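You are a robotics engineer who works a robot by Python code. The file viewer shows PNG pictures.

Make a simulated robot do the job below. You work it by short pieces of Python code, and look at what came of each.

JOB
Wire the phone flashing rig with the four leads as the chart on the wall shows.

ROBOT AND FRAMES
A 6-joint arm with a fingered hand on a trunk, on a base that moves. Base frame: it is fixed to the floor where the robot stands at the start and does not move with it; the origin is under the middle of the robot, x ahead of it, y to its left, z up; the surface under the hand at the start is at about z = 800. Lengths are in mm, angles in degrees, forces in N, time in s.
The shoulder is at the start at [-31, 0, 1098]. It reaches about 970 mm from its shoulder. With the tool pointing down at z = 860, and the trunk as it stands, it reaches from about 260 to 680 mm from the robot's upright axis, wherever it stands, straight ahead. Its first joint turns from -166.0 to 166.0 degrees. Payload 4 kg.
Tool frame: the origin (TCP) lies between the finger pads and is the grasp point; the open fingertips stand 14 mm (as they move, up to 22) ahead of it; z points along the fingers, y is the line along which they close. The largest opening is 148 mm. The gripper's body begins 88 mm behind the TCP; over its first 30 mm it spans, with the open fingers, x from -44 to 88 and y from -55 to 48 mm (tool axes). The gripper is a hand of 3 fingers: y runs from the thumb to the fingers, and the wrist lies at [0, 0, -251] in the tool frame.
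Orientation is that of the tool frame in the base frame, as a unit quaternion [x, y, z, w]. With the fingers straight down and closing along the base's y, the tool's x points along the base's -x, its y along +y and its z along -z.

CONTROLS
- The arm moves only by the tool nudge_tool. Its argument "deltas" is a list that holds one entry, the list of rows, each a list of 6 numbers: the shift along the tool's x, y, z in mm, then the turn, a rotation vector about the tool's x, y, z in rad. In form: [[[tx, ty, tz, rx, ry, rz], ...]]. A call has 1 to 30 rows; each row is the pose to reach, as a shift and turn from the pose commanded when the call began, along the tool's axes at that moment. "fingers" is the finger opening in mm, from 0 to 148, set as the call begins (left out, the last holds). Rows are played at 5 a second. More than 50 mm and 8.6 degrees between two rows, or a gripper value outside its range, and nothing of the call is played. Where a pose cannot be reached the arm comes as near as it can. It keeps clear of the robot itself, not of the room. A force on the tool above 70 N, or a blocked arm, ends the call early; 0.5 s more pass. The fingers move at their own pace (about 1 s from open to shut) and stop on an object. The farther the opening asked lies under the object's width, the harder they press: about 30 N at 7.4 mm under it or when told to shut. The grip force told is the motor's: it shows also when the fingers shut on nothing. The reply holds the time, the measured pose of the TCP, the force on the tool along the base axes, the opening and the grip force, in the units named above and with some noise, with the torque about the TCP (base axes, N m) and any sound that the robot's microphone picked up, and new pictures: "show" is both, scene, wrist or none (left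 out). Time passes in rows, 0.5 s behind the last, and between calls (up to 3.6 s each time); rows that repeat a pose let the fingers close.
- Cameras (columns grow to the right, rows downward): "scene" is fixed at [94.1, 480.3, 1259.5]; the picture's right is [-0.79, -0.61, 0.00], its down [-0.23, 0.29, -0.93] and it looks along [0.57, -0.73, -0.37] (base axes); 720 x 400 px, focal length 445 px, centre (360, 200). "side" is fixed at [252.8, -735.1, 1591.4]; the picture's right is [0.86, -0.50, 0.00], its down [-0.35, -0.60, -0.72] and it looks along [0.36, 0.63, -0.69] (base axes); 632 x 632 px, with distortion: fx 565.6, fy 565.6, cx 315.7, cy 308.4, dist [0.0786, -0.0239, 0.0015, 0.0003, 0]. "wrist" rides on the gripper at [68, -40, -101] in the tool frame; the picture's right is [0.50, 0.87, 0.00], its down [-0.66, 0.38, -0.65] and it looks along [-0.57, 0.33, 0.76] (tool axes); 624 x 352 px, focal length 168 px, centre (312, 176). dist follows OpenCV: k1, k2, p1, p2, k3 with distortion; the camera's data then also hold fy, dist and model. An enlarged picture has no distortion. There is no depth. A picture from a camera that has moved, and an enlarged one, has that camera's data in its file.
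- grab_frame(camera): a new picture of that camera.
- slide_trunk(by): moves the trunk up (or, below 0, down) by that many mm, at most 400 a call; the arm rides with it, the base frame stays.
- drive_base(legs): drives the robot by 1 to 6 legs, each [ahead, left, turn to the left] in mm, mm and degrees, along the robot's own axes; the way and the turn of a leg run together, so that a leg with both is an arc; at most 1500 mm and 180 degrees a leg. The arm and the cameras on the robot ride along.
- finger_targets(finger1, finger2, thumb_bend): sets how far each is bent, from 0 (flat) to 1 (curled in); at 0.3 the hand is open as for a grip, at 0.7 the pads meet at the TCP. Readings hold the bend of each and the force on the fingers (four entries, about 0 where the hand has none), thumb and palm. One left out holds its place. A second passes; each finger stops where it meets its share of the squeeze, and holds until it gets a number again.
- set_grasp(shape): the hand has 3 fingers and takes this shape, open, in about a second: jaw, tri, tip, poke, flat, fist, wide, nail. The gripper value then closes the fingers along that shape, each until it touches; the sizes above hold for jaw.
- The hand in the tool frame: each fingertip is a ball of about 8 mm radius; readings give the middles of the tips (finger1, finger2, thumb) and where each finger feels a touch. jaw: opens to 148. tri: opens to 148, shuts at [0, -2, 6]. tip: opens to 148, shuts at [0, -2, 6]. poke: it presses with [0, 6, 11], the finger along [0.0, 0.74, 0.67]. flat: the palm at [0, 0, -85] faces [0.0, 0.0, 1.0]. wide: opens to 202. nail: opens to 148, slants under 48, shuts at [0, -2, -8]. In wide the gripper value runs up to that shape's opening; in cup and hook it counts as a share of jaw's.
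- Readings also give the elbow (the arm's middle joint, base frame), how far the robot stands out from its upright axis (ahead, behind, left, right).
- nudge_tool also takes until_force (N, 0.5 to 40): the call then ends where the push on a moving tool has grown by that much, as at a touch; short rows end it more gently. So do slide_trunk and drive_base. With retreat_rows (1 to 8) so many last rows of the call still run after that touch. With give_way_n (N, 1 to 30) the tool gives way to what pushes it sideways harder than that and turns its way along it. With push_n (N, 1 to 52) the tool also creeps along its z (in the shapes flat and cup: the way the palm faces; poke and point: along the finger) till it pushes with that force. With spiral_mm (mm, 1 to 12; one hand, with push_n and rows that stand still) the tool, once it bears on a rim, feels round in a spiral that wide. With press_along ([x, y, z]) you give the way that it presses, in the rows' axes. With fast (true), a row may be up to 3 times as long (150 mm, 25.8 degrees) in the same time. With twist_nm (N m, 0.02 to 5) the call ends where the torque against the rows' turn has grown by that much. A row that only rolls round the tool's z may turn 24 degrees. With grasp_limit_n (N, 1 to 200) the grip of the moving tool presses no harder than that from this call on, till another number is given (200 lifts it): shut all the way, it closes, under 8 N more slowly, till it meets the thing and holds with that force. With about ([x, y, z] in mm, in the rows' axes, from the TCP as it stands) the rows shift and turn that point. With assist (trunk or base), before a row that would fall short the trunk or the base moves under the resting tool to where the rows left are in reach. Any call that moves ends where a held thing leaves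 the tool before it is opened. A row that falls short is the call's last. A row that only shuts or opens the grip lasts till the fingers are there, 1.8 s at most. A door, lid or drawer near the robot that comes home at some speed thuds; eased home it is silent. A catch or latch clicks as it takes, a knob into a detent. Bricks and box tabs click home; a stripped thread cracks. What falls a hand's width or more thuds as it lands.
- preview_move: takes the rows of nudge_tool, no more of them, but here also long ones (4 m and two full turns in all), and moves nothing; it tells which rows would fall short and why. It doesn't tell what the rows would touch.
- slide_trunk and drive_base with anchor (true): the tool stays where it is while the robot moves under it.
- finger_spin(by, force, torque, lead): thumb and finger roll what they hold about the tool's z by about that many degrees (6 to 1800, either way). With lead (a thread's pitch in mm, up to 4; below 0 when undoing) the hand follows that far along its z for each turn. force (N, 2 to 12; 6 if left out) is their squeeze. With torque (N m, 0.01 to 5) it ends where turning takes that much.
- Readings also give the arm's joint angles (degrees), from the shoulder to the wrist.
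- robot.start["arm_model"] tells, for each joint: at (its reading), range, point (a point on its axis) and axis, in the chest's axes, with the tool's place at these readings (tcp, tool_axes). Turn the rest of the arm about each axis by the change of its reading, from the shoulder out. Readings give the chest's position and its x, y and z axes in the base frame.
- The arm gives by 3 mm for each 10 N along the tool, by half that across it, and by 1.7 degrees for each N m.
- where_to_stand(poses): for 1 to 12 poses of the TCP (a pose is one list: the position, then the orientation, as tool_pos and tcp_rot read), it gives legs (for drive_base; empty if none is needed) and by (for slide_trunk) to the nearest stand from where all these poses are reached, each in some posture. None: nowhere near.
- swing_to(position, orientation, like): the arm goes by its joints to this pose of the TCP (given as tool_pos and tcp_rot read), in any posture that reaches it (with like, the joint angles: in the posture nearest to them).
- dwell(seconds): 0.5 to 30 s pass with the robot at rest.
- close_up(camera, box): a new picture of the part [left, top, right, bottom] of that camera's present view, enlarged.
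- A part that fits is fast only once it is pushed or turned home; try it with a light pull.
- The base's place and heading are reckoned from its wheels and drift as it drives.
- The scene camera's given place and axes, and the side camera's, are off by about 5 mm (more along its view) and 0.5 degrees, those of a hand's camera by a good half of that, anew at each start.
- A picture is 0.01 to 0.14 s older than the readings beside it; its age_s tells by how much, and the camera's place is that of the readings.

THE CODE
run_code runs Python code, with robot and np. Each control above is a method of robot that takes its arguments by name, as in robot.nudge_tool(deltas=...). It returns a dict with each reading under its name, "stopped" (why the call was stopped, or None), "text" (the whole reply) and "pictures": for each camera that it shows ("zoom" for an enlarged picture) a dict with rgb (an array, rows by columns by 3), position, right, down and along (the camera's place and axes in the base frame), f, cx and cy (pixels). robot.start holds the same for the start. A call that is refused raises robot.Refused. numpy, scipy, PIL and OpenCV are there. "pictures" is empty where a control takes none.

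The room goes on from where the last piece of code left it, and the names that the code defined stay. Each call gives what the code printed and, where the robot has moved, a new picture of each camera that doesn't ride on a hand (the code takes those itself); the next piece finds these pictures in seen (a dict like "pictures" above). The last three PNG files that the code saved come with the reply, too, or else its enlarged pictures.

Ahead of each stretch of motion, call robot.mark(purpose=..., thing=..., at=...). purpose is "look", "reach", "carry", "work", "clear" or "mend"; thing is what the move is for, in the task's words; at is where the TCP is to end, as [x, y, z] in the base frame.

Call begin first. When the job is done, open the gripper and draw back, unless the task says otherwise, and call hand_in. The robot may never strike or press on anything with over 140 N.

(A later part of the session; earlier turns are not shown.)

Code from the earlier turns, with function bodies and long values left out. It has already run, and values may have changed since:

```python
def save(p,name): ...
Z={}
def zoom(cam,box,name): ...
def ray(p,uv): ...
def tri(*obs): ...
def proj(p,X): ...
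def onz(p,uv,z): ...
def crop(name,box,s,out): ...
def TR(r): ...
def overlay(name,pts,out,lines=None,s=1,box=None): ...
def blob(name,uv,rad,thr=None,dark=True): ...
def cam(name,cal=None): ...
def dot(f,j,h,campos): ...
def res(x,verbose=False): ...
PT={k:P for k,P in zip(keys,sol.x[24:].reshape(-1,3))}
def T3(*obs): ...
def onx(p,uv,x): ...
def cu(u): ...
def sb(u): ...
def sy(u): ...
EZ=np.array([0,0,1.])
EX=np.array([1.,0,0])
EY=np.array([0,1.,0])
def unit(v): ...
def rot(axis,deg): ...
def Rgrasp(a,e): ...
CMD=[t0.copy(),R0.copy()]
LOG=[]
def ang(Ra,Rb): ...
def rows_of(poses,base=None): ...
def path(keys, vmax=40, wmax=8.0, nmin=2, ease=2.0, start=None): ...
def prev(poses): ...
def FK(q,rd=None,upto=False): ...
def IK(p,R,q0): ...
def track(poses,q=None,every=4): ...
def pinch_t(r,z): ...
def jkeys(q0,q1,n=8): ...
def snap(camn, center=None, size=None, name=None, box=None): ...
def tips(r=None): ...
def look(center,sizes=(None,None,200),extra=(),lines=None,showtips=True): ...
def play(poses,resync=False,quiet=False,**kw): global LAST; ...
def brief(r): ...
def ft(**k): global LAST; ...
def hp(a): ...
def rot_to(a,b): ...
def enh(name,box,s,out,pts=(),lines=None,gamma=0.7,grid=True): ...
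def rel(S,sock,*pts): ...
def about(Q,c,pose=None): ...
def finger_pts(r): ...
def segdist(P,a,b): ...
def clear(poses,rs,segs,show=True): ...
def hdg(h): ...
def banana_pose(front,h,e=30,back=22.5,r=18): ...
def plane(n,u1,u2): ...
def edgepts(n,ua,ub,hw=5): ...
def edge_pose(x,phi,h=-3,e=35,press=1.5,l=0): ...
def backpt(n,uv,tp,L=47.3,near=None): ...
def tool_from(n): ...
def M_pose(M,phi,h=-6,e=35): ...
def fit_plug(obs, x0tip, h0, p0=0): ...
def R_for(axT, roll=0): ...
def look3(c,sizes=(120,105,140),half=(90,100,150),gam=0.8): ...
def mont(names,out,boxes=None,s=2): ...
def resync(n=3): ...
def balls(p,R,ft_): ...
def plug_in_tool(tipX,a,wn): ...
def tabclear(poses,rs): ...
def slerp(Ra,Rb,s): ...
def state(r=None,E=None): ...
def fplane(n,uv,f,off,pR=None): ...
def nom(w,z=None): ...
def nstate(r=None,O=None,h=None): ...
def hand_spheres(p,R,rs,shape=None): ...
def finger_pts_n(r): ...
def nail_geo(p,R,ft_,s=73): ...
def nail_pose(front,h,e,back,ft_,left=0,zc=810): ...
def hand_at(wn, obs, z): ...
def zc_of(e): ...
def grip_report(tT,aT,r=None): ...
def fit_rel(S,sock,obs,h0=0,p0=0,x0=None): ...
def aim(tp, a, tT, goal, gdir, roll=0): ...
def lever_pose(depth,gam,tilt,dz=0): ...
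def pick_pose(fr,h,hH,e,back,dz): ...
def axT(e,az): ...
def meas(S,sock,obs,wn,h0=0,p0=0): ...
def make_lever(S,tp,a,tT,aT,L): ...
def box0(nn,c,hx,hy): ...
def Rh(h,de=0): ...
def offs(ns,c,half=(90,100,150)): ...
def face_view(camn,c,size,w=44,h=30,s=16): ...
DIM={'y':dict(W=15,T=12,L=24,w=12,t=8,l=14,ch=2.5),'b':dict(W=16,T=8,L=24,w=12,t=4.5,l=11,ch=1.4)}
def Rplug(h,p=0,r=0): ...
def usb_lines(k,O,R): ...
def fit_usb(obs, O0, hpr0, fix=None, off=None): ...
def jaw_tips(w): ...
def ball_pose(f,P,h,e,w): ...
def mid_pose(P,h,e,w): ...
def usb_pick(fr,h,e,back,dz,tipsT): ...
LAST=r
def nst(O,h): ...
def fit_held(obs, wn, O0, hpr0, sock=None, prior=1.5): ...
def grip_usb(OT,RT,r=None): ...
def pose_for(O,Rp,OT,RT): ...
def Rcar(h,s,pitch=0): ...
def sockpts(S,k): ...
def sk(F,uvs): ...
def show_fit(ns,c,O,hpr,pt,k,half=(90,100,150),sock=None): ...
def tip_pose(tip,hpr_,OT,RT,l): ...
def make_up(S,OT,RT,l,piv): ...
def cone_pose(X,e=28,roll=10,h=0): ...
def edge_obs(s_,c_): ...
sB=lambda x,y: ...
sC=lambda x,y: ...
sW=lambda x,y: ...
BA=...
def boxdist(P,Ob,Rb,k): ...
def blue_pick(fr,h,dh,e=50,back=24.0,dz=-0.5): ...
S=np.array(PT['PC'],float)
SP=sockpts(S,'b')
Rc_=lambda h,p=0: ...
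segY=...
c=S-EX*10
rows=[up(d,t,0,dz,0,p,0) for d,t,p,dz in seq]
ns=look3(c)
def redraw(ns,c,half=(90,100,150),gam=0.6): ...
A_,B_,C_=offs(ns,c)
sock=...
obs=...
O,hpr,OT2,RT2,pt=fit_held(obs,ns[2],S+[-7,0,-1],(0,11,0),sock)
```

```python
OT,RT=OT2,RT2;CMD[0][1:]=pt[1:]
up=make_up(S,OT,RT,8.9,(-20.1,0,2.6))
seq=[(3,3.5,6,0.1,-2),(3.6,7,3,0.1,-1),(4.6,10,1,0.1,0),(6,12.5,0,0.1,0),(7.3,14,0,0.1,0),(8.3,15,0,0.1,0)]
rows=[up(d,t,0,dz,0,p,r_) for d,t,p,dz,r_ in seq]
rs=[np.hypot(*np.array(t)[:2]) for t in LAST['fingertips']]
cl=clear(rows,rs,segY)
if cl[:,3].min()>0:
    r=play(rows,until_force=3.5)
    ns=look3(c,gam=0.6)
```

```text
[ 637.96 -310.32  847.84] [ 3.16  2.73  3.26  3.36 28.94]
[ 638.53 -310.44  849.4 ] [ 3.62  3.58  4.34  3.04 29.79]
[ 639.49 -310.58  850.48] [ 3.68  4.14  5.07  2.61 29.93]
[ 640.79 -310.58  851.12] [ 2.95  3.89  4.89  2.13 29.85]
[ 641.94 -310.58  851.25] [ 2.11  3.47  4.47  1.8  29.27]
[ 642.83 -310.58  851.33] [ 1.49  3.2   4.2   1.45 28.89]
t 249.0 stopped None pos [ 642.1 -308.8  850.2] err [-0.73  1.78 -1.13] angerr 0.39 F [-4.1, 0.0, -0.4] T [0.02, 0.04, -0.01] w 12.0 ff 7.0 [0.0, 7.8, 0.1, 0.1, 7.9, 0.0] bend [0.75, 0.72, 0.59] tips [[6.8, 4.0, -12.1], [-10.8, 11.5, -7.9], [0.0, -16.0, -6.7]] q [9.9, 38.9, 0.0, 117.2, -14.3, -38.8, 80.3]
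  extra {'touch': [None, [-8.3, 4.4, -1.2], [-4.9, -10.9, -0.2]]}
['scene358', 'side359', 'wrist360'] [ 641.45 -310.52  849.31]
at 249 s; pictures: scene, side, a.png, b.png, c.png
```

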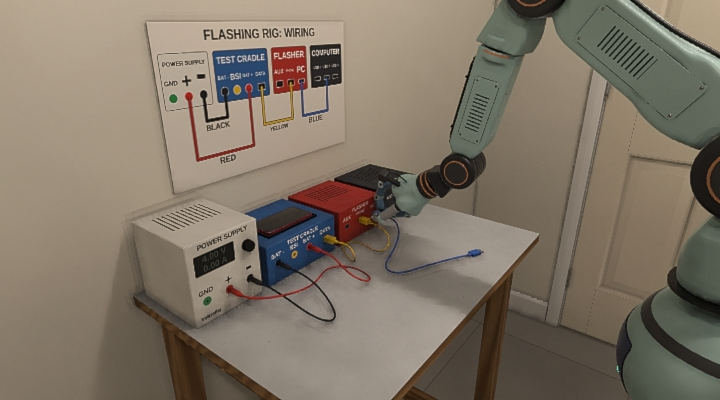

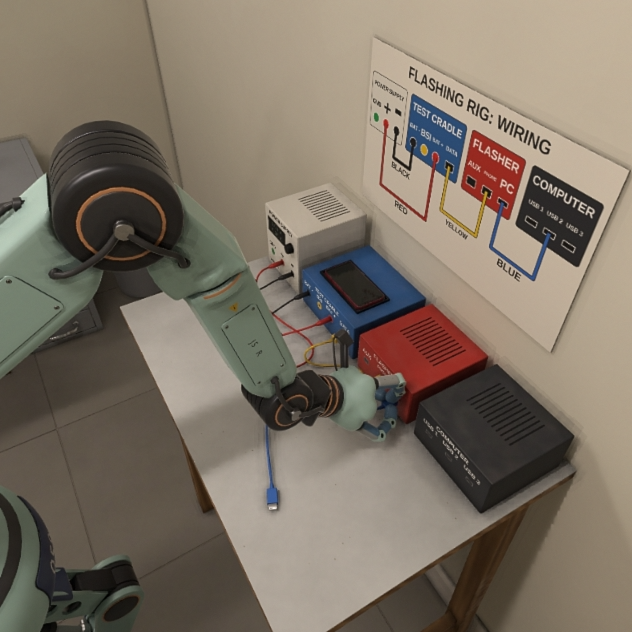

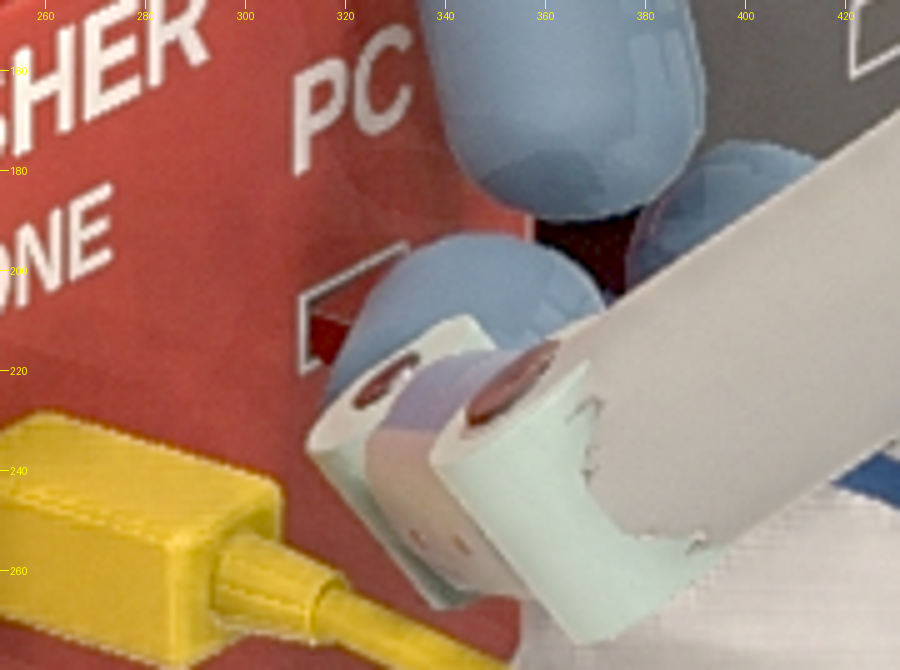

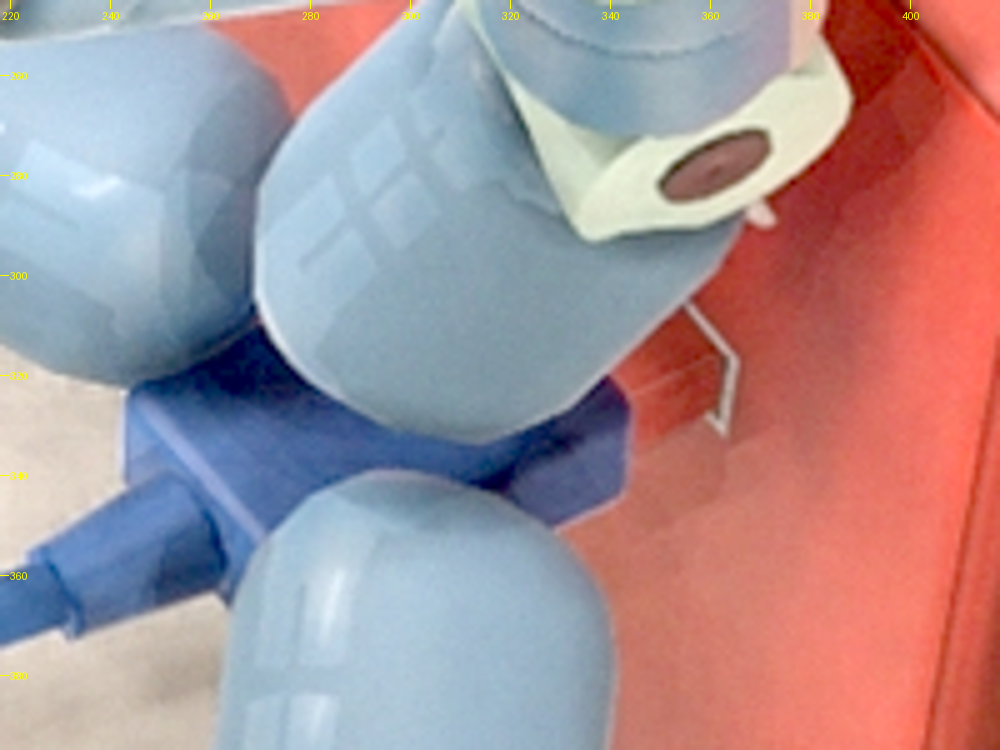

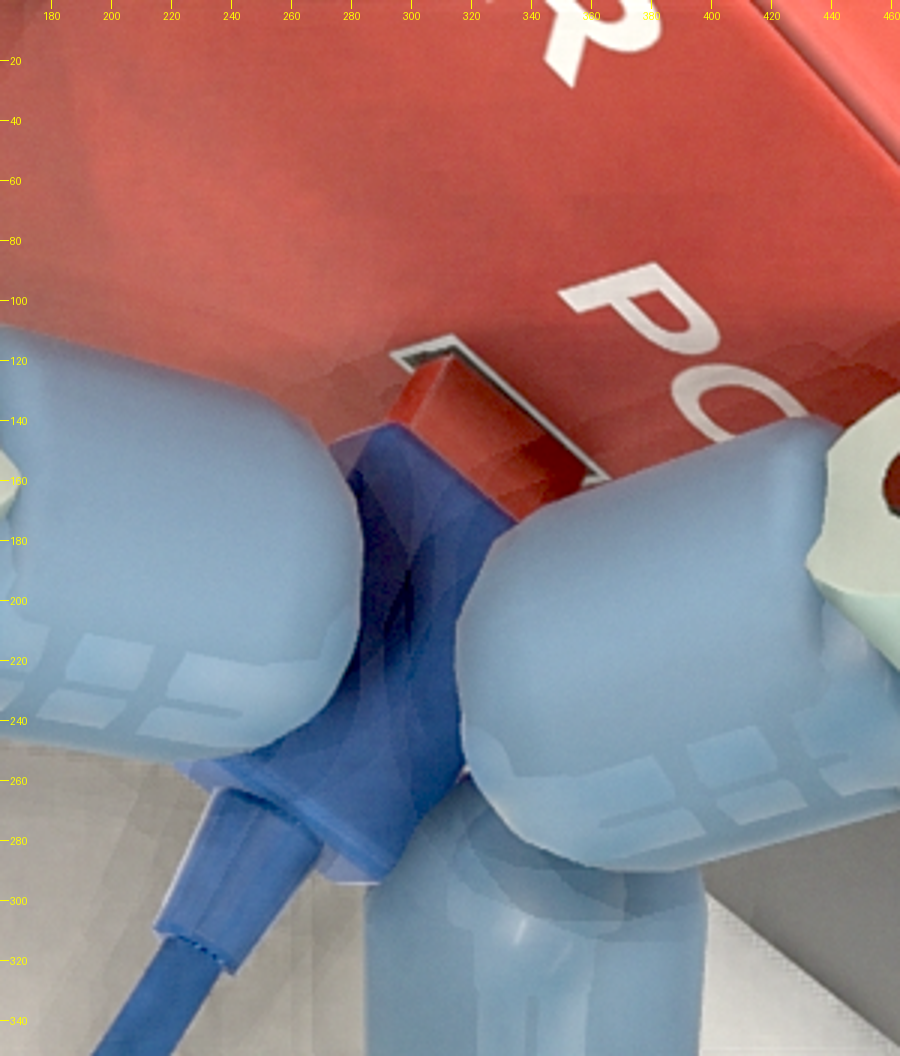

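```python
print(DIM)
ms=[]
for camn,sz,o in zip(('scene','side','wrist'),(66,80,60),'abc'):
    n=snap(camn,S,sz);ms.append(n);u=proj(cam(n),S);H,W=Z[n]['rgb'].shape[:2];print(n,H,W,Z[n]['f'])
    h={'scene':45,'side':55,'wrist':150}[camn]
    enh(n,(int(u[0]-h),int(max(0,u[1]-h)),int(u[0]+h),int(min(H,u[1]+h))),10 if h<100 else 3,o+'.png',gamma=0.6)
```

```text
{'y': {'W': 14, 'T': 12, 'L': 23.6, 'w': 12, 't': 8, 'l': 13, 'ch': 1.8}, 'b': {'W': 15.7, 'T': 8, 'L': 23.2, 'w': 12, 't': 4.5, 'l': 8.9, 'ch': 1.3}}
scene361 400 720 4814.9
side362 632 632 4486.1
wrist363 352 624 1744.4
at 249 s; pictures: a.png, b.png, c.png
```

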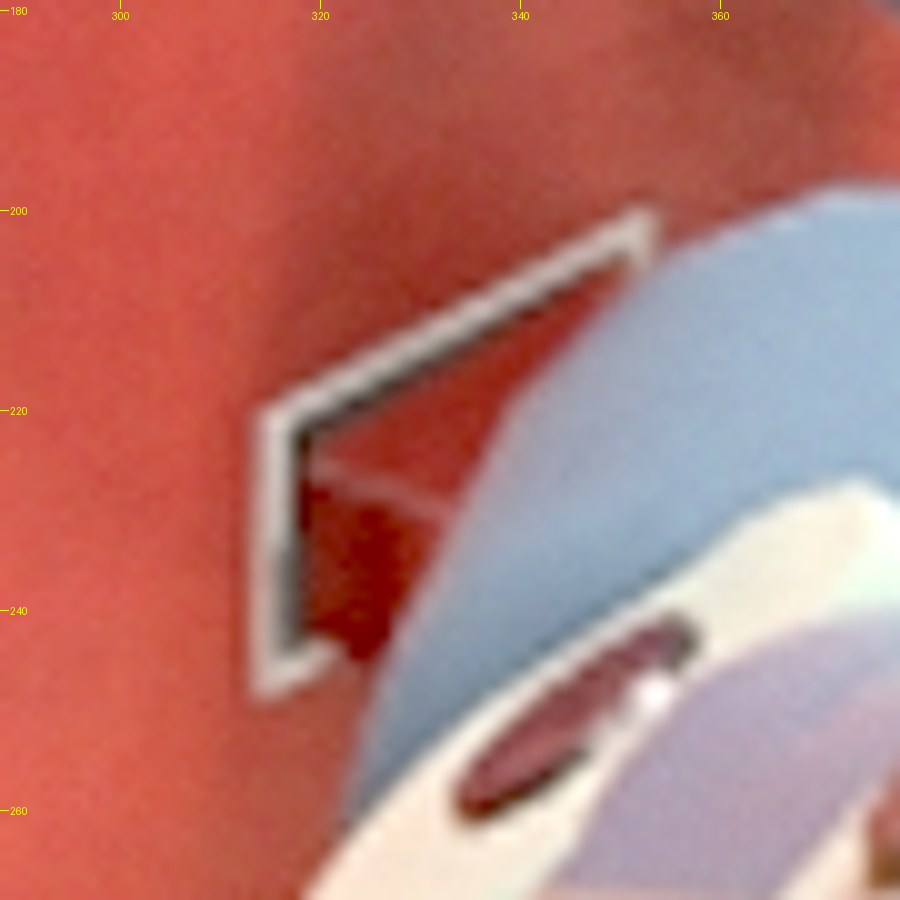

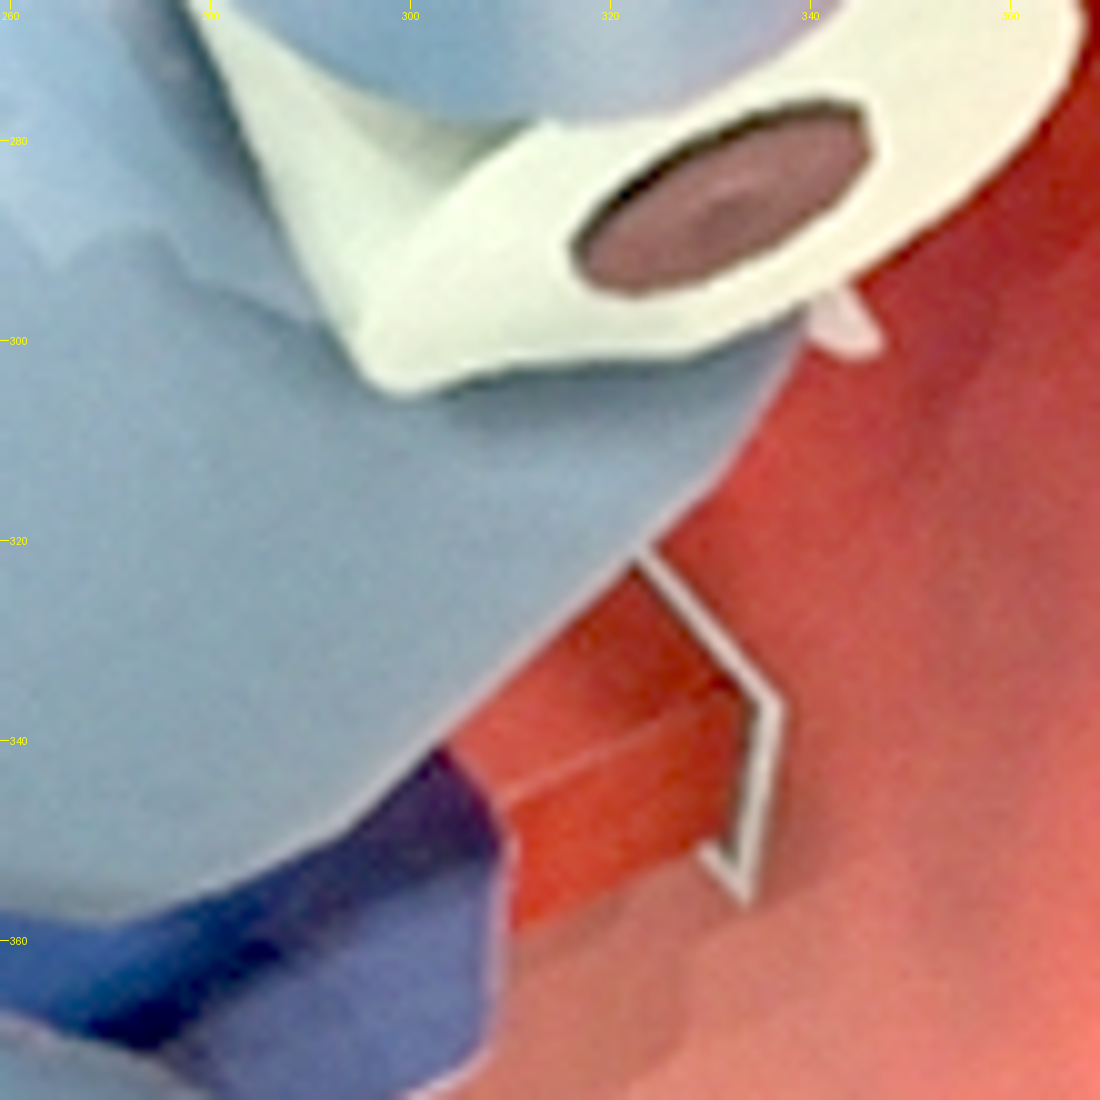

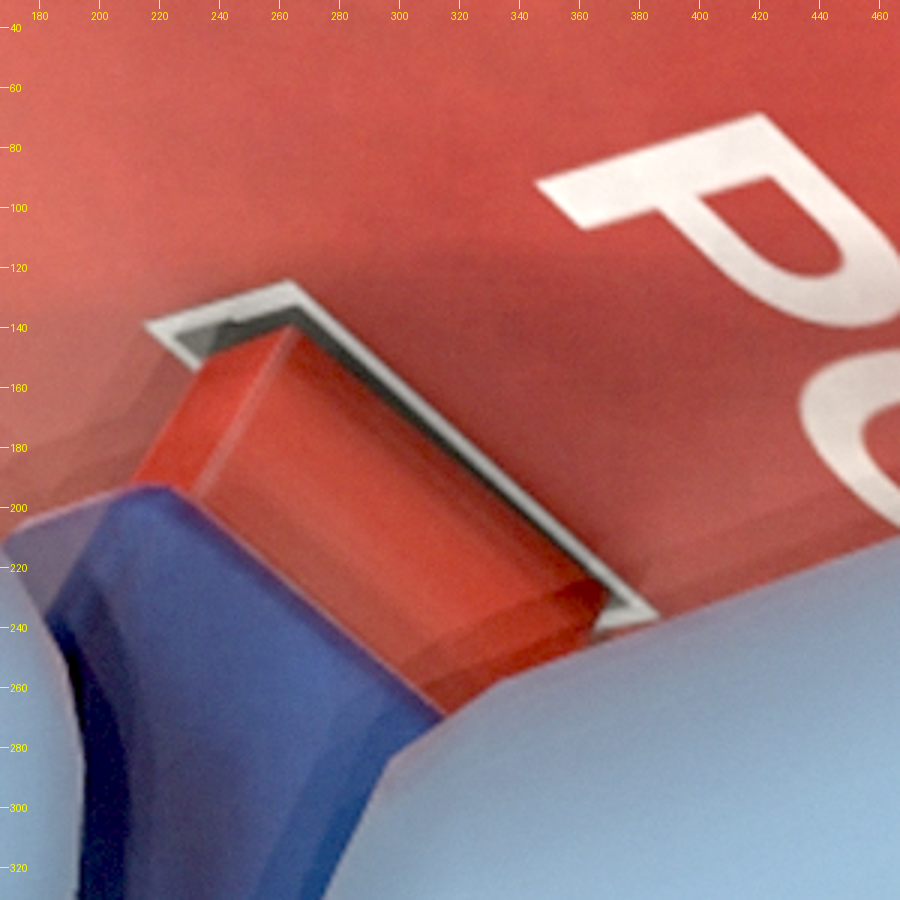

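```python
import re
for r_ in LOG[-60:]:
    t=re.search(r'time: ([\d.]+)',r_['text']).group(1)
    print(t,r_['tool_pos'],r_['ft_force'],r_['gripper_width'],r_.get('heard'),(r_['stopped'] or '')[:30])
print(BA)
n=snap('side',[402,-354,804],80);u=proj(cam(n),[402,-354,804]);enh(n,(int(u[0]-80),int(u[1]-110),int(u[0]+80),int(u[1]+50)),6,'a.png')
n=snap('side',PT['USB2'],105);u=proj(cam(n),PT['USB2']);enh(n,(int(u[0]-150),int(u[1]-170),int(u[0]+150),int(u[1]+170)),3,'b.png',gamma=0.5)
```

```text
117.6 [409.2, 70.3, 822.7] [-0.7, 0.2, -0.3] 18.8 None 
119.0 [409.7, 68.8, 808.8] [-0.3, -0.7, 5.1] 18.8 None 
119.9 [409.5, 68.6, 806.3] [0.9, -1.1, 2.1] 8.8 None 
125.3 [614.4, 98.0, 831.6] [0.1, 0.3, 0.2] 7.4 None 
126.6 [625.2, 100.0, 840.8] [-0.2, 0.4, 0.6] 7.1 None 
128.5 [635.2, 105.1, 846.8] [-3.6, 0.0, -0.5] 7.6 None 
130.8 [644.1, 104.2, 844.6] [-1.9, -1.2, -0.6] 5.9 None stopped in row 9: the force on
132.8 [648.0, 104.8, 844.4] [-16.5, -0.8, 0.2] 7.1 snap 
133.9 [645.9, 104.3, 846.3] [1.8, 0.4, -0.5] 5.2 None 
134.7 [646.1, 104.5, 845.3] [4.2, -0.5, -0.1] 5.1 None 
137.1 [628.9, 104.4, 847.8] [-0.5, -0.5, 0.0] 15.3 None 
141.9 [377.3, 33.2, 822.8] [-0.3, -0.8, -0.9] 18.9 None 
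143.6 [379.1, 32.1, 807.9] [-0.6, 0.0, 3.6] 19.5 None 
144.8 [378.9, 32.1, 806.8] [-0.6, -0.4, 1.4] 10.7 None 
149.9 [615.5, -93.2, 839.0] [-0.5, 0.2, 0.3] 8.2 None 
151.0 [626.2, -95.1, 841.2] [0.3, 0.3, 0.1] 8.5 None 
153.2 [637.2, -90.9, 845.2] [-2.6, -0.2, -0.8] 9.4 None 
155.6 [649.7, -93.4, 845.3] [-10.0, 0.5, -1.4] 7.6 snap 
156.7 [648.2, -92.9, 844.5] [4.0, -1.3, -1.0] 6.9 None 
160.4 [497.2, -129.6, 906.1] [0.2, 0.3, -0.4] 16.9 None 
163.2 [546.6, -361.3, 905.5] [-0.1, -0.5, 0.3] 16.9 None 
164.1 [547.7, -362.7, 907.0] [-0.4, 0.5, 0.1] 141.9 None 
167.5 [505.3, -434.1, 841.7] [0.3, -0.2, -0.2] 9.1 None 
169.1 [508.2, -432.8, 831.8] [-1.4, 0.4, 1.5] 9.4 None stopped in row 5: the force on
171.5 [525.6, -445.0, 836.8] [-0.7, -0.7, -0.1] 8.6 None 
175.6 [544.8, -456.3, 839.7] [-0.3, -0.3, 0.1] 22.8 None 
176.6 [535.4, -453.9, 869.8] [0.5, -0.3, 0.4] 22.8 None 
177.5 [535.5, -453.7, 869.5] [0.1, -0.2, 0.3] 140.9 None 
181.6 [549.6, -456.3, 826.6] [-0.5, -0.4, 0.3] 23.2 None 
183.1 [546.3, -457.7, 814.5] [2.4, 0.2, 5.2] 23.1 None 
184.4 [546.3, -457.1, 811.7] [0.6, 0.3, 1.5] 12.8 None 
188.9 [619.0, -139.5, 848.5] [0.4, 0.4, 1.0] 13.1 None 
190.7 [629.5, -138.8, 847.3] [0.5, 0.2, -0.2] 13.4 None 
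192.9 [640.6, -137.7, 851.3] [-2.8, 0.0, 0.1] 13.4 None 
195.4 [650.4, -137.4, 851.5] [-7.3, -0.9, 0.9] 8.8 None 
197.0 [625.4, -138.4, 841.2] [-1.2, -0.2, 1.3] 17.4 None 
200.2 [631.3, -138.8, 841.0] [-4.8, 1.2, 0.0] 4.5 snap stopped in row 10: the force o
201.3 [629.7, -139.2, 840.5] [1.6, 1.0, -0.1] 3.1 None 
203.2 [629.6, -139.6, 841.4] [3.3, 0.5, 1.4] 1.2 None 
204.4 [623.4, -141.3, 852.9] [-0.2, 0.3, 0.2] 19.6 None 
208.2 [500.7, -355.8, 826.3] [0.0, -0.6, -0.1] 22.5 None 
210.2 [500.0, -354.5, 813.3] [-1.8, -0.7, 5.5] 23.2 None stopped in row 5: the force on
211.5 [500.8, -355.6, 812.3] [0.8, -1.1, 3.1] 13.6 None 
215.9 [625.3, -260.5, 847.0] [-0.5, -0.1, -0.2] 13.6 None 
218.6 [642.3, -260.2, 850.4] [-2.3, -0.5, -0.5] 12.7 None 
220.7 [651.1, -260.4, 848.7] [-6.4, -0.4, 0.4] 12.4 None 
222.5 [625.6, -260.4, 841.3] [0.3, 0.3, -0.3] 17.6 None 
224.7 [634.3, -261.2, 841.9] [-15.1, 1.3, 1.6] 3.7 snap 
225.8 [631.4, -261.4, 841.6] [0.2, 1.3, 0.8] 1.6 None 
226.5 [629.4, -260.7, 841.8] [2.4, 0.5, -0.2] 0.7 None 
228.2 [603.3, -264.4, 879.8] [-0.2, -0.1, -0.6] 19.4 None 
231.8 [454.4, -371.8, 851.1] [0.1, -0.2, -0.4] 84.6 None 
235.6 [482.0, -385.4, 849.6] [-0.1, -0.7, 0.1] 84.2 None 
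237.2 [460.0, -356.4, 820.7] [0.4, 0.3, -0.7] 26.2 None 
238.7 [462.5, -355.8, 810.2] [1.0, -1.3, 6.1] 25.8 None 
240.0 [462.8, -355.1, 809.7] [0.2, 0.3, 2.6] 14.9 None 
244.3 [625.4, -308.6, 845.2] [-0.8, -0.3, -0.6] 13.2 None 
245.7 [633.5, -310.0, 842.1] [0.0, 0.3, 0.2] 12.8 None 
247.2 [637.5, -309.4, 844.7] [-2.1, 0.7, 0.2] 12.0 None 
249.0 [642.1, -308.8, 850.2] [-4.1, 0.0, -0.4] 12.0 None 
(array([ 404.55, -348.67,  804.67]), array([-113.45,    0.  ,    0.  ]))
at 249 s; pictures: a.png, b.png
```

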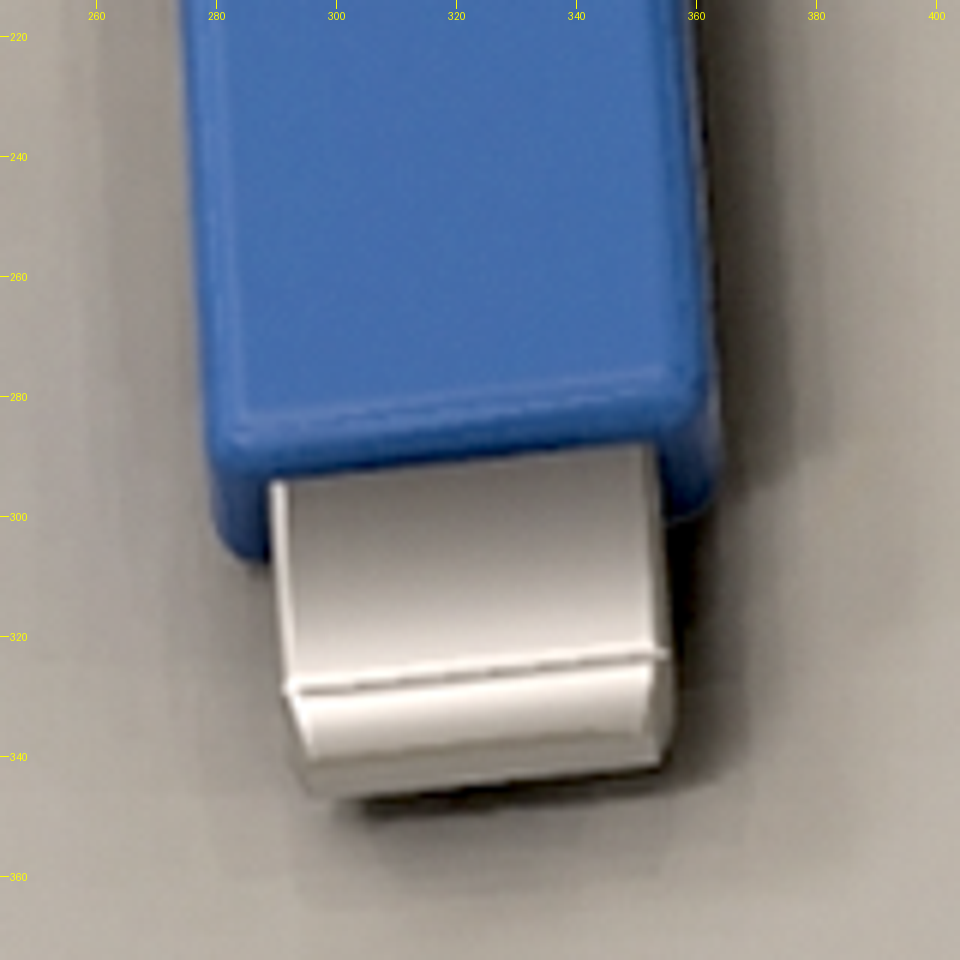

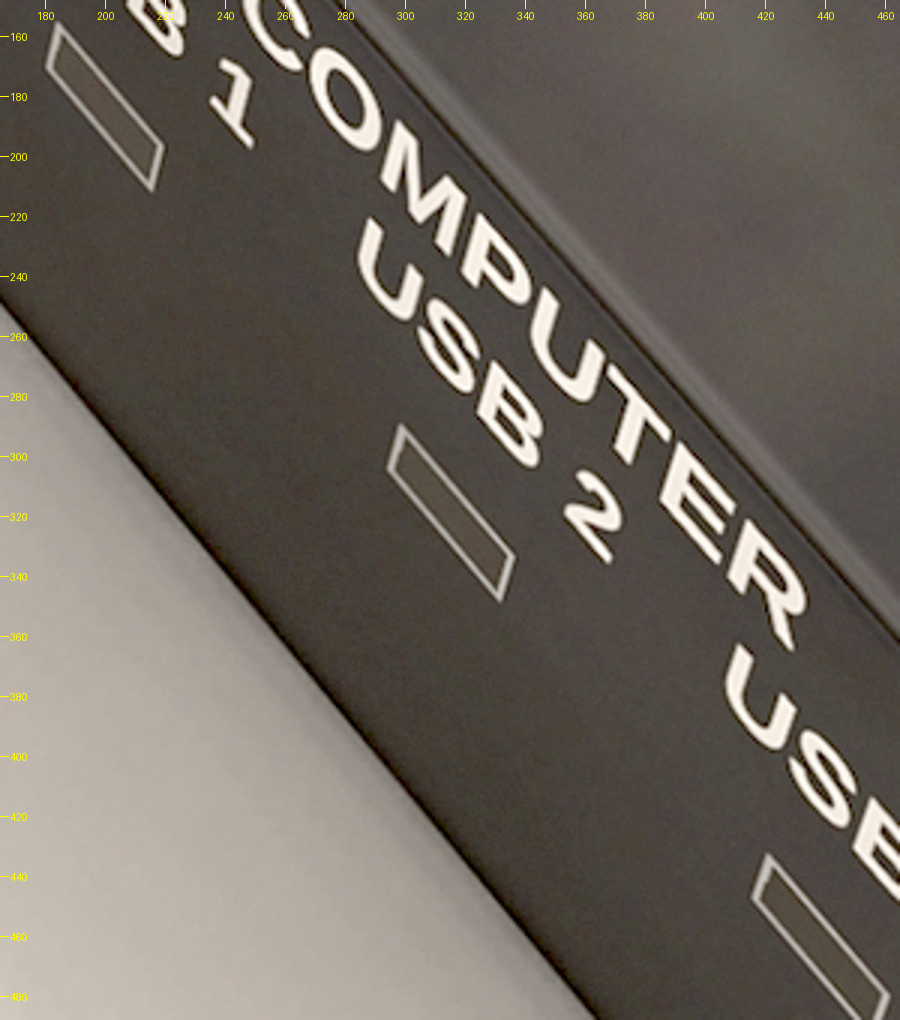

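```python
def mk(n,camn):
    u=proj(cam(n),S);h={'scene':45,'side':55,'wrist':150}[camn];o=np.array([int(u[0]-h),int(max(0,u[1]-h))]);s=10 if h<100 else 3
    return lambda x,y:(n,o+np.array([x,y])/s)
A2,B2,C2=[mk(n,k) for n,k in zip(ms,('scene','side','wrist'))]
A_,B_,C_=offs(ns,c)
sock=sk(A2,[(255,408),(660,200),None,(255,703)])+sk(B2,[None,(785,702),(750,905),None])+sk(C2,[(292,280),(662,617),None,(143,323)])+sk(B_,[None,(738,358),(724,435),None])
obs=[A2(310,465)+((7.6,6,2.25),),A2(632,272)+((7.6,-6,2.25),),B2(728,678)+((7.6,-6,2.25),),B2(495,1058)+((-0.3,-7.5,-3.65),),B2(510,845)+((-0.3,-7.5,3.65),),
B_(128,392)+((-22.9,7.5,3.65),),B_(125,478)+((-22.9,7.5,-3.65),),B_(54,592)+((-32.2,0,0),),
C2(292,325)+((7.6,6,2.25),),C2(205,360)+((7.6,6,-2.25),),C2(612,597)+((7.6,-6,2.25),),C2(165,487)+((-0.3,7.5,3.65),),C2(3,535)+((-0.3,7.5,-3.65),)]
O,hpr,OT2,RT2,pt=fit_held(obs,ms[2],S+[-7,0,-1],(0,1,0),sock)
print('tip',O+Rplug(*hpr)[:,0]*8.9-S);grip_usb(OT2,RT2)
show_fit(ns,c,O,hpr,pt,'b')
n=ms[2];u=proj(cam(n),S);d=tool_from(n)[0]-pt
enh(n,(int(u[0]-150),int(max(0,u[1]-150)),int(u[0]+150),int(min(352,u[1]+150))),3,'a.png',gamma=0.6,lines=[(a+d,b+d) for a,b in usb_lines('b',O,Rplug(*hpr))]+[(SP[i]+d,SP[(i+1)%4]+d) for i in range(4)])
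```

```text
O [ 651.75 -309.81  842.41] h,p,r [-1.34 -0.79 -3.33] hand [ 640.55 -309.49  853.38] vs CMD [-2.28  1.08  2.05] 
res [-2.8  0.  -2.  -0.4  3.3  1.8 -2.8  2.  -1.6  0.2 -1.3 -0.9 -2.3 -0.5 -0.4 -0.   1.6 -2.1  1.2 -2.1 -0.7 -2.3 -2.4  3.2  2.5  3.5 -0.2 -0.1  0.6 -1.  -1.8  0.8 -1.1  0.5  1. ]
in tool O [-2.23 -0.26 15.52] axis [0.55 0.19 0.81] off z 35.5
tip [ 1.76 -0.48 -0.46]
0 ball [-15.9  -4.2  26.4] joint [-10.   -9.5  43.9] c1 [-14.6  -6.1  13.4] c2 [-13.5   3.5  15.9] touch None
1 ball [-23.3 -16.7   7.5] joint [-34.9 -29.8  -0.4] c1 [-15.2  -6.4   5.3] c2 [-10.8 -13.6  10.8] touch [-16.1  -6.9   5.6]
2 ball [-20.9  17.1  12. ] joint [-28.9  34.6  12.2] c1 [-9.6 10.2 12.6] c2 [-15.1   7.7   4.6] touch [-16.2   8.8   5.2]
at 249 s; pictures: b.png, c.png, a.png
```

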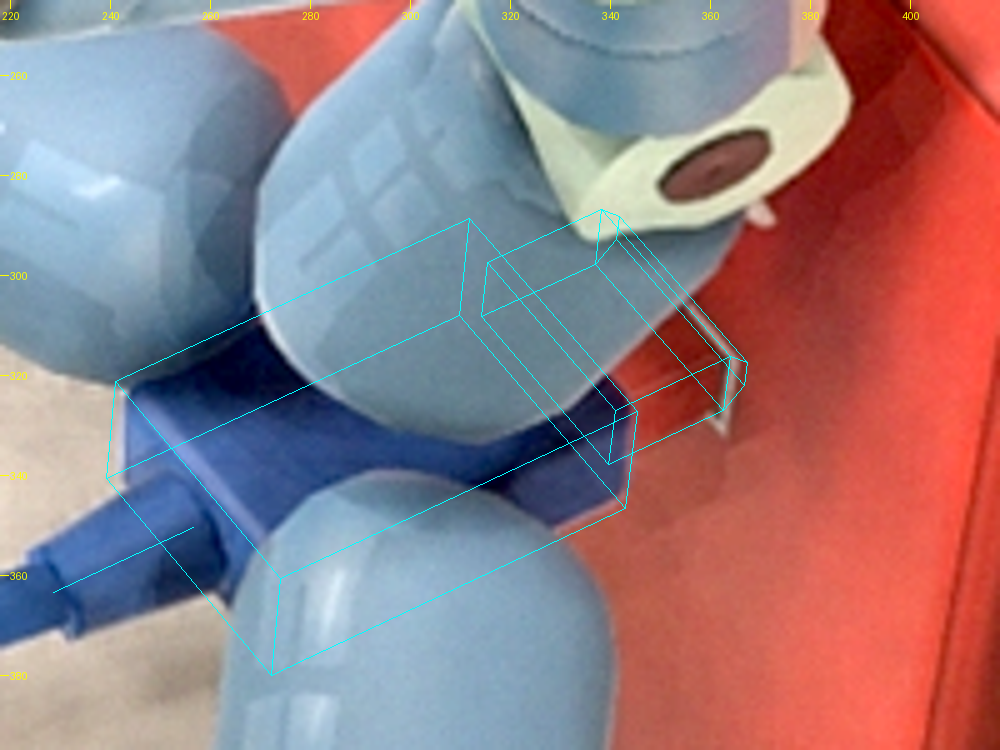

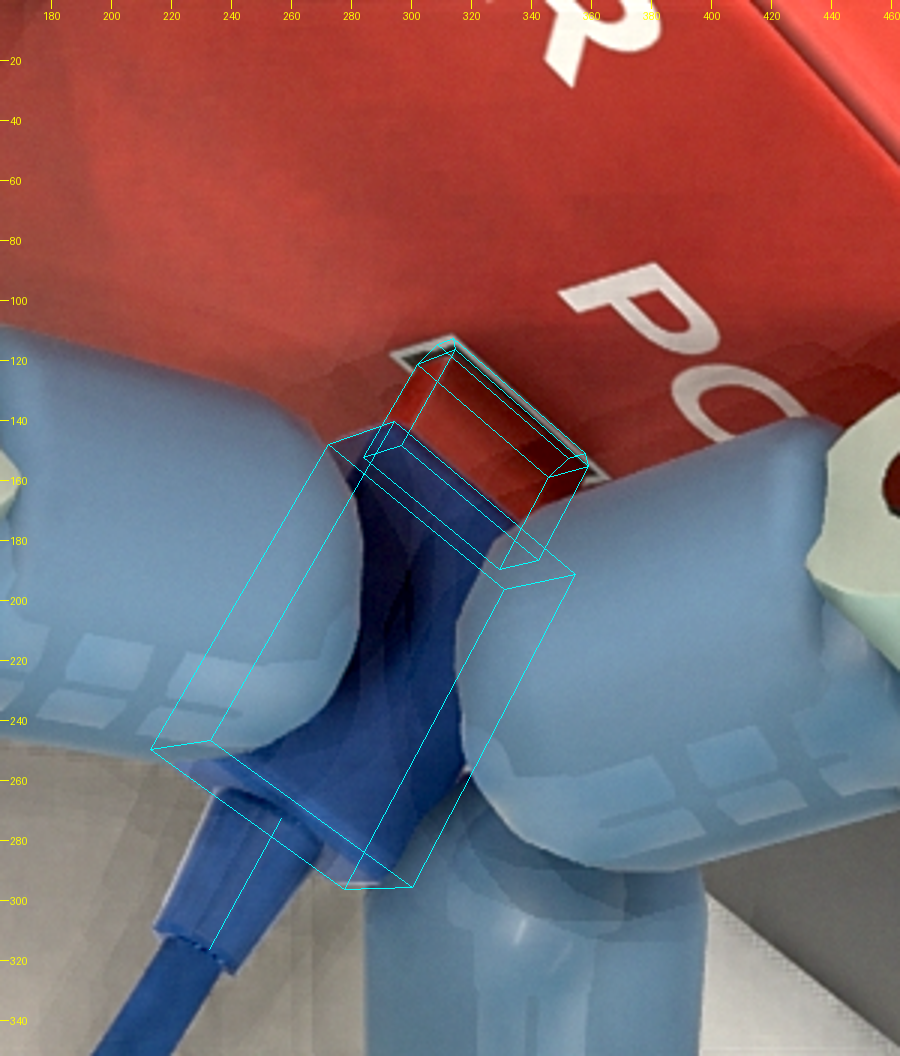

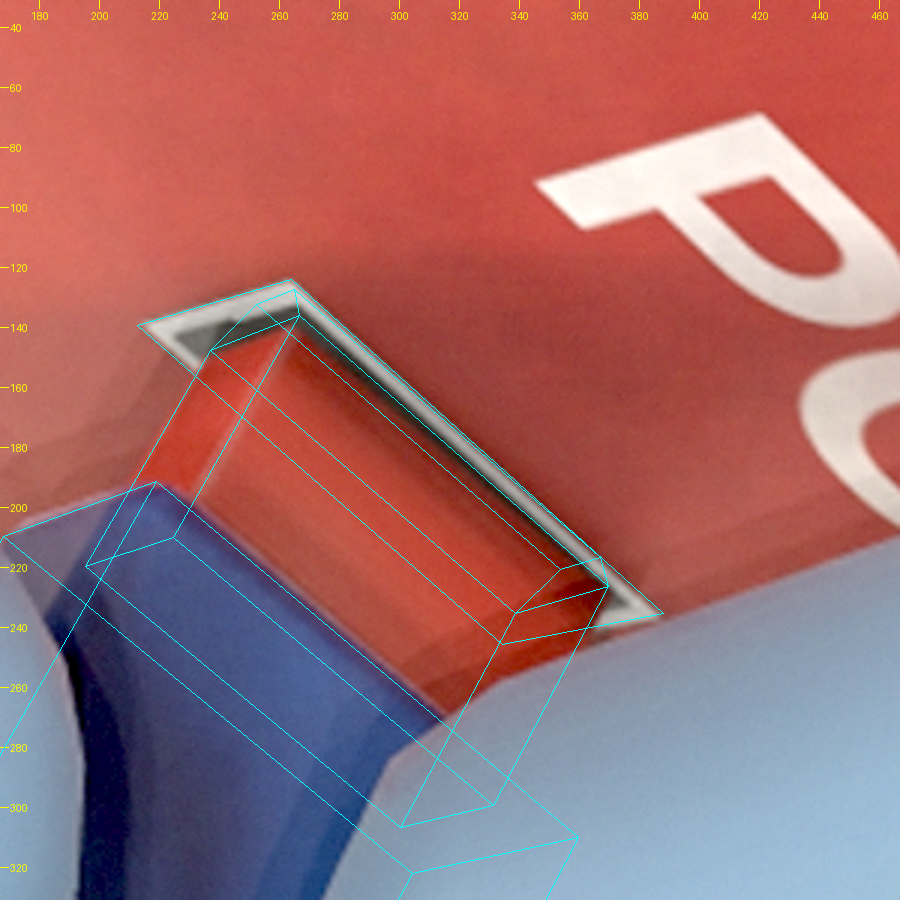

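```python
def rel(p0,d,roll=0,yaw=0,pitch=0,about=None):
    p,R=p0;Q=rot(EZ,yaw)@rot(EY,-pitch)@rot(EX,roll);a=np.array(about if about is not None else p,float)
    return a+Q@(p-a)+np.array(d,float),Q@R
p0=(CMD[0].copy(),CMD[1].copy())
rows=[rel(p0,(-1.7,0,0),0.5,about=S),rel(p0,(-2.7,0.25,0.3),2.2,about=S),rel(p0,(-2.7,0.35,0.5),3,about=S)]
robot.mark(purpose='mend',thing='blue plug caught on the lip of flasher PC',at=list(rows[-1][0]))
r=play(rows)
def hz():
    ms=[]
    for camn,sz,o in zip(('scene','side','wrist'),(66,80,60),'abc'):
        n=snap(camn,S,sz);ms.append(n);u=proj(cam(n),S);H,W=Z[n]['rgb'].shape[:2]
        h={'scene':45,'side':55,'wrist':150}[camn]
        enh(n,(int(u[0]-h),int(max(0,u[1]-h)),int(u[0]+h),int(min(H,u[1]+h))),10 if h<100 else 3,o+'.png',gamma=0.6)
    return ms
ns=look3(c,gam=0.6);ms=hz()
```

```text
t 250.0 stopped None pos [ 640.2 -308.6  850.5] err [ 0.07  2.07 -1.26] angerr 0.51 F [-0.7, -0.1, -0.1] T [0.01, 0.02, -0.02] w 11.5 ff 3.0 [0.0, 5.0, 0.0, 0.0, 4.9, 0.0] bend [0.74, 0.71, 0.59] tips [[9.1, 6.6, -9.0], [-11.3, 10.4, -7.1], [0.0, -16.0, -6.7]] q [11.0, 38.7, 0.0, 117.2, -18.7, -39.0, 85.8]
  extra {'touch': [None, [-11.0, 3.6, 0.8], [-4.7, -10.9, 0.0]]}
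['scene366', 'side367', 'wrist368'] [ 639.65 -311.13  850.99]
at 250 s; pictures: scene, side, a.png, b.png, c.png
```

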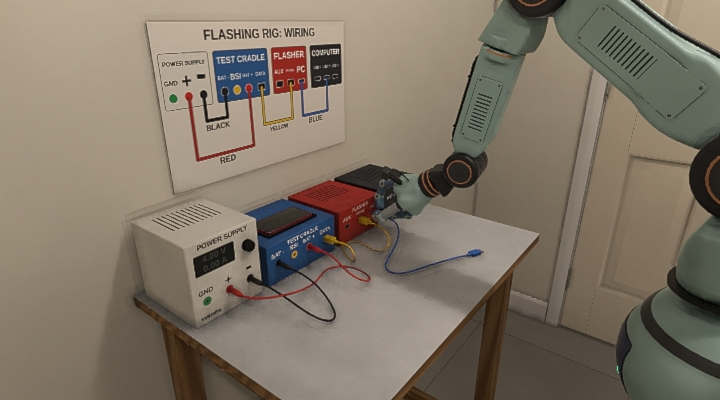

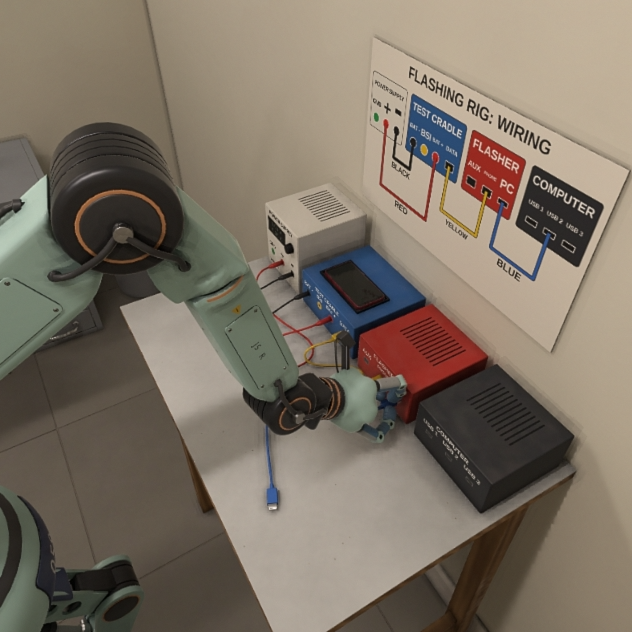

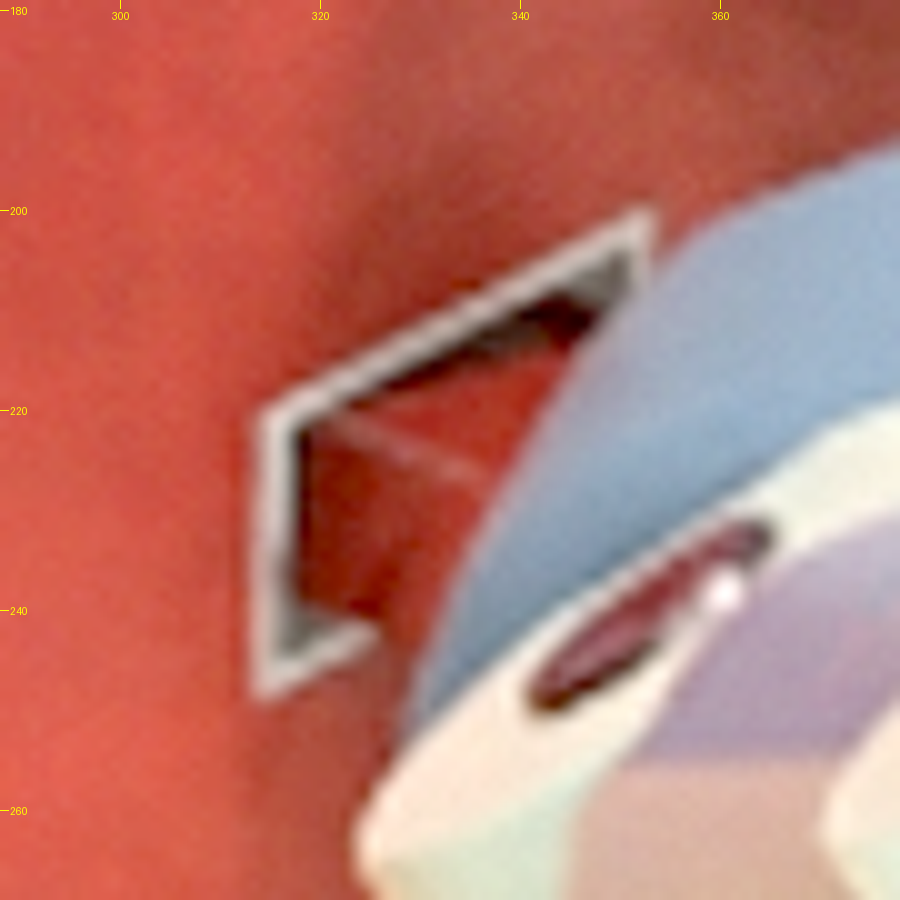

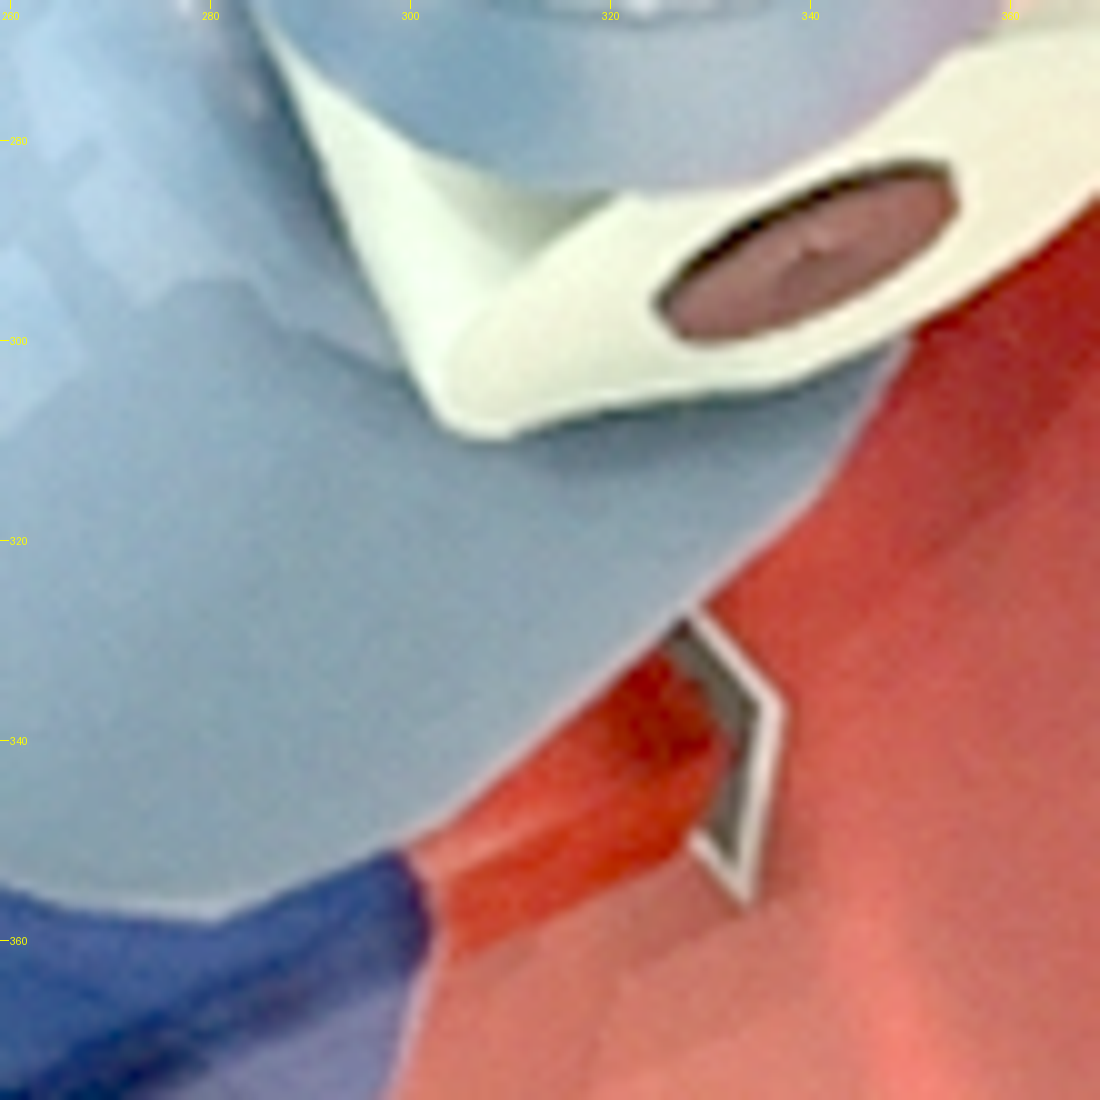

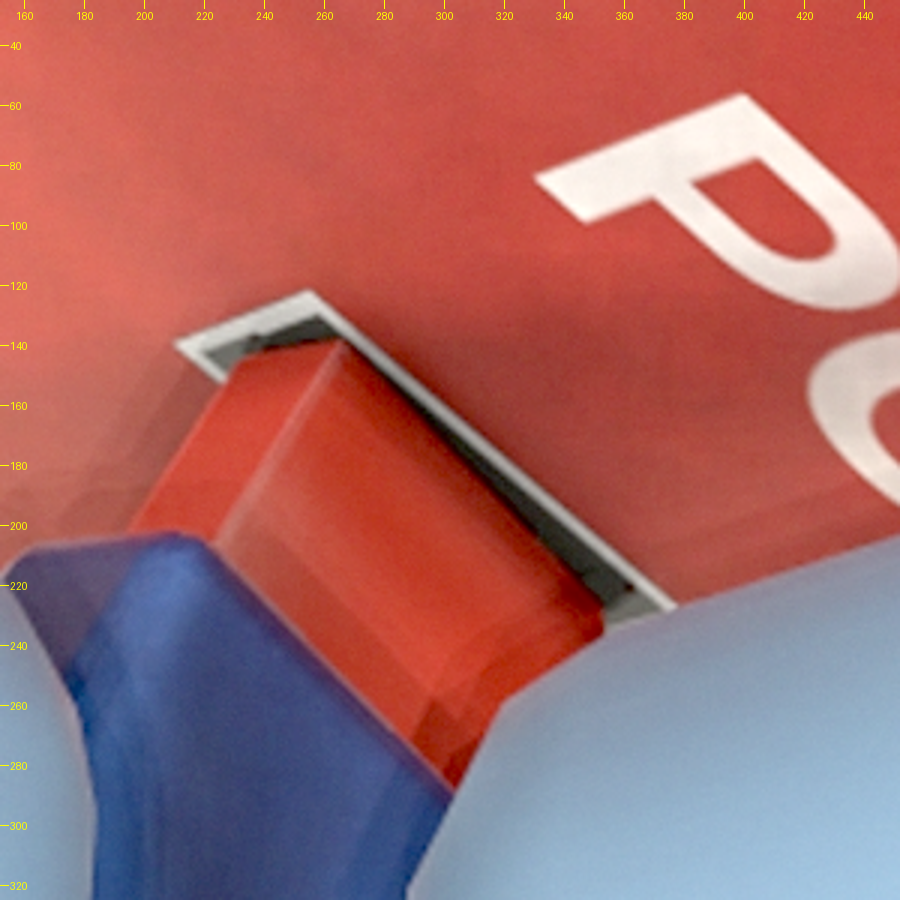

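```python
redraw(ns,c)
```

```text
at 250 s; pictures: a.png, b.png, c.png
```

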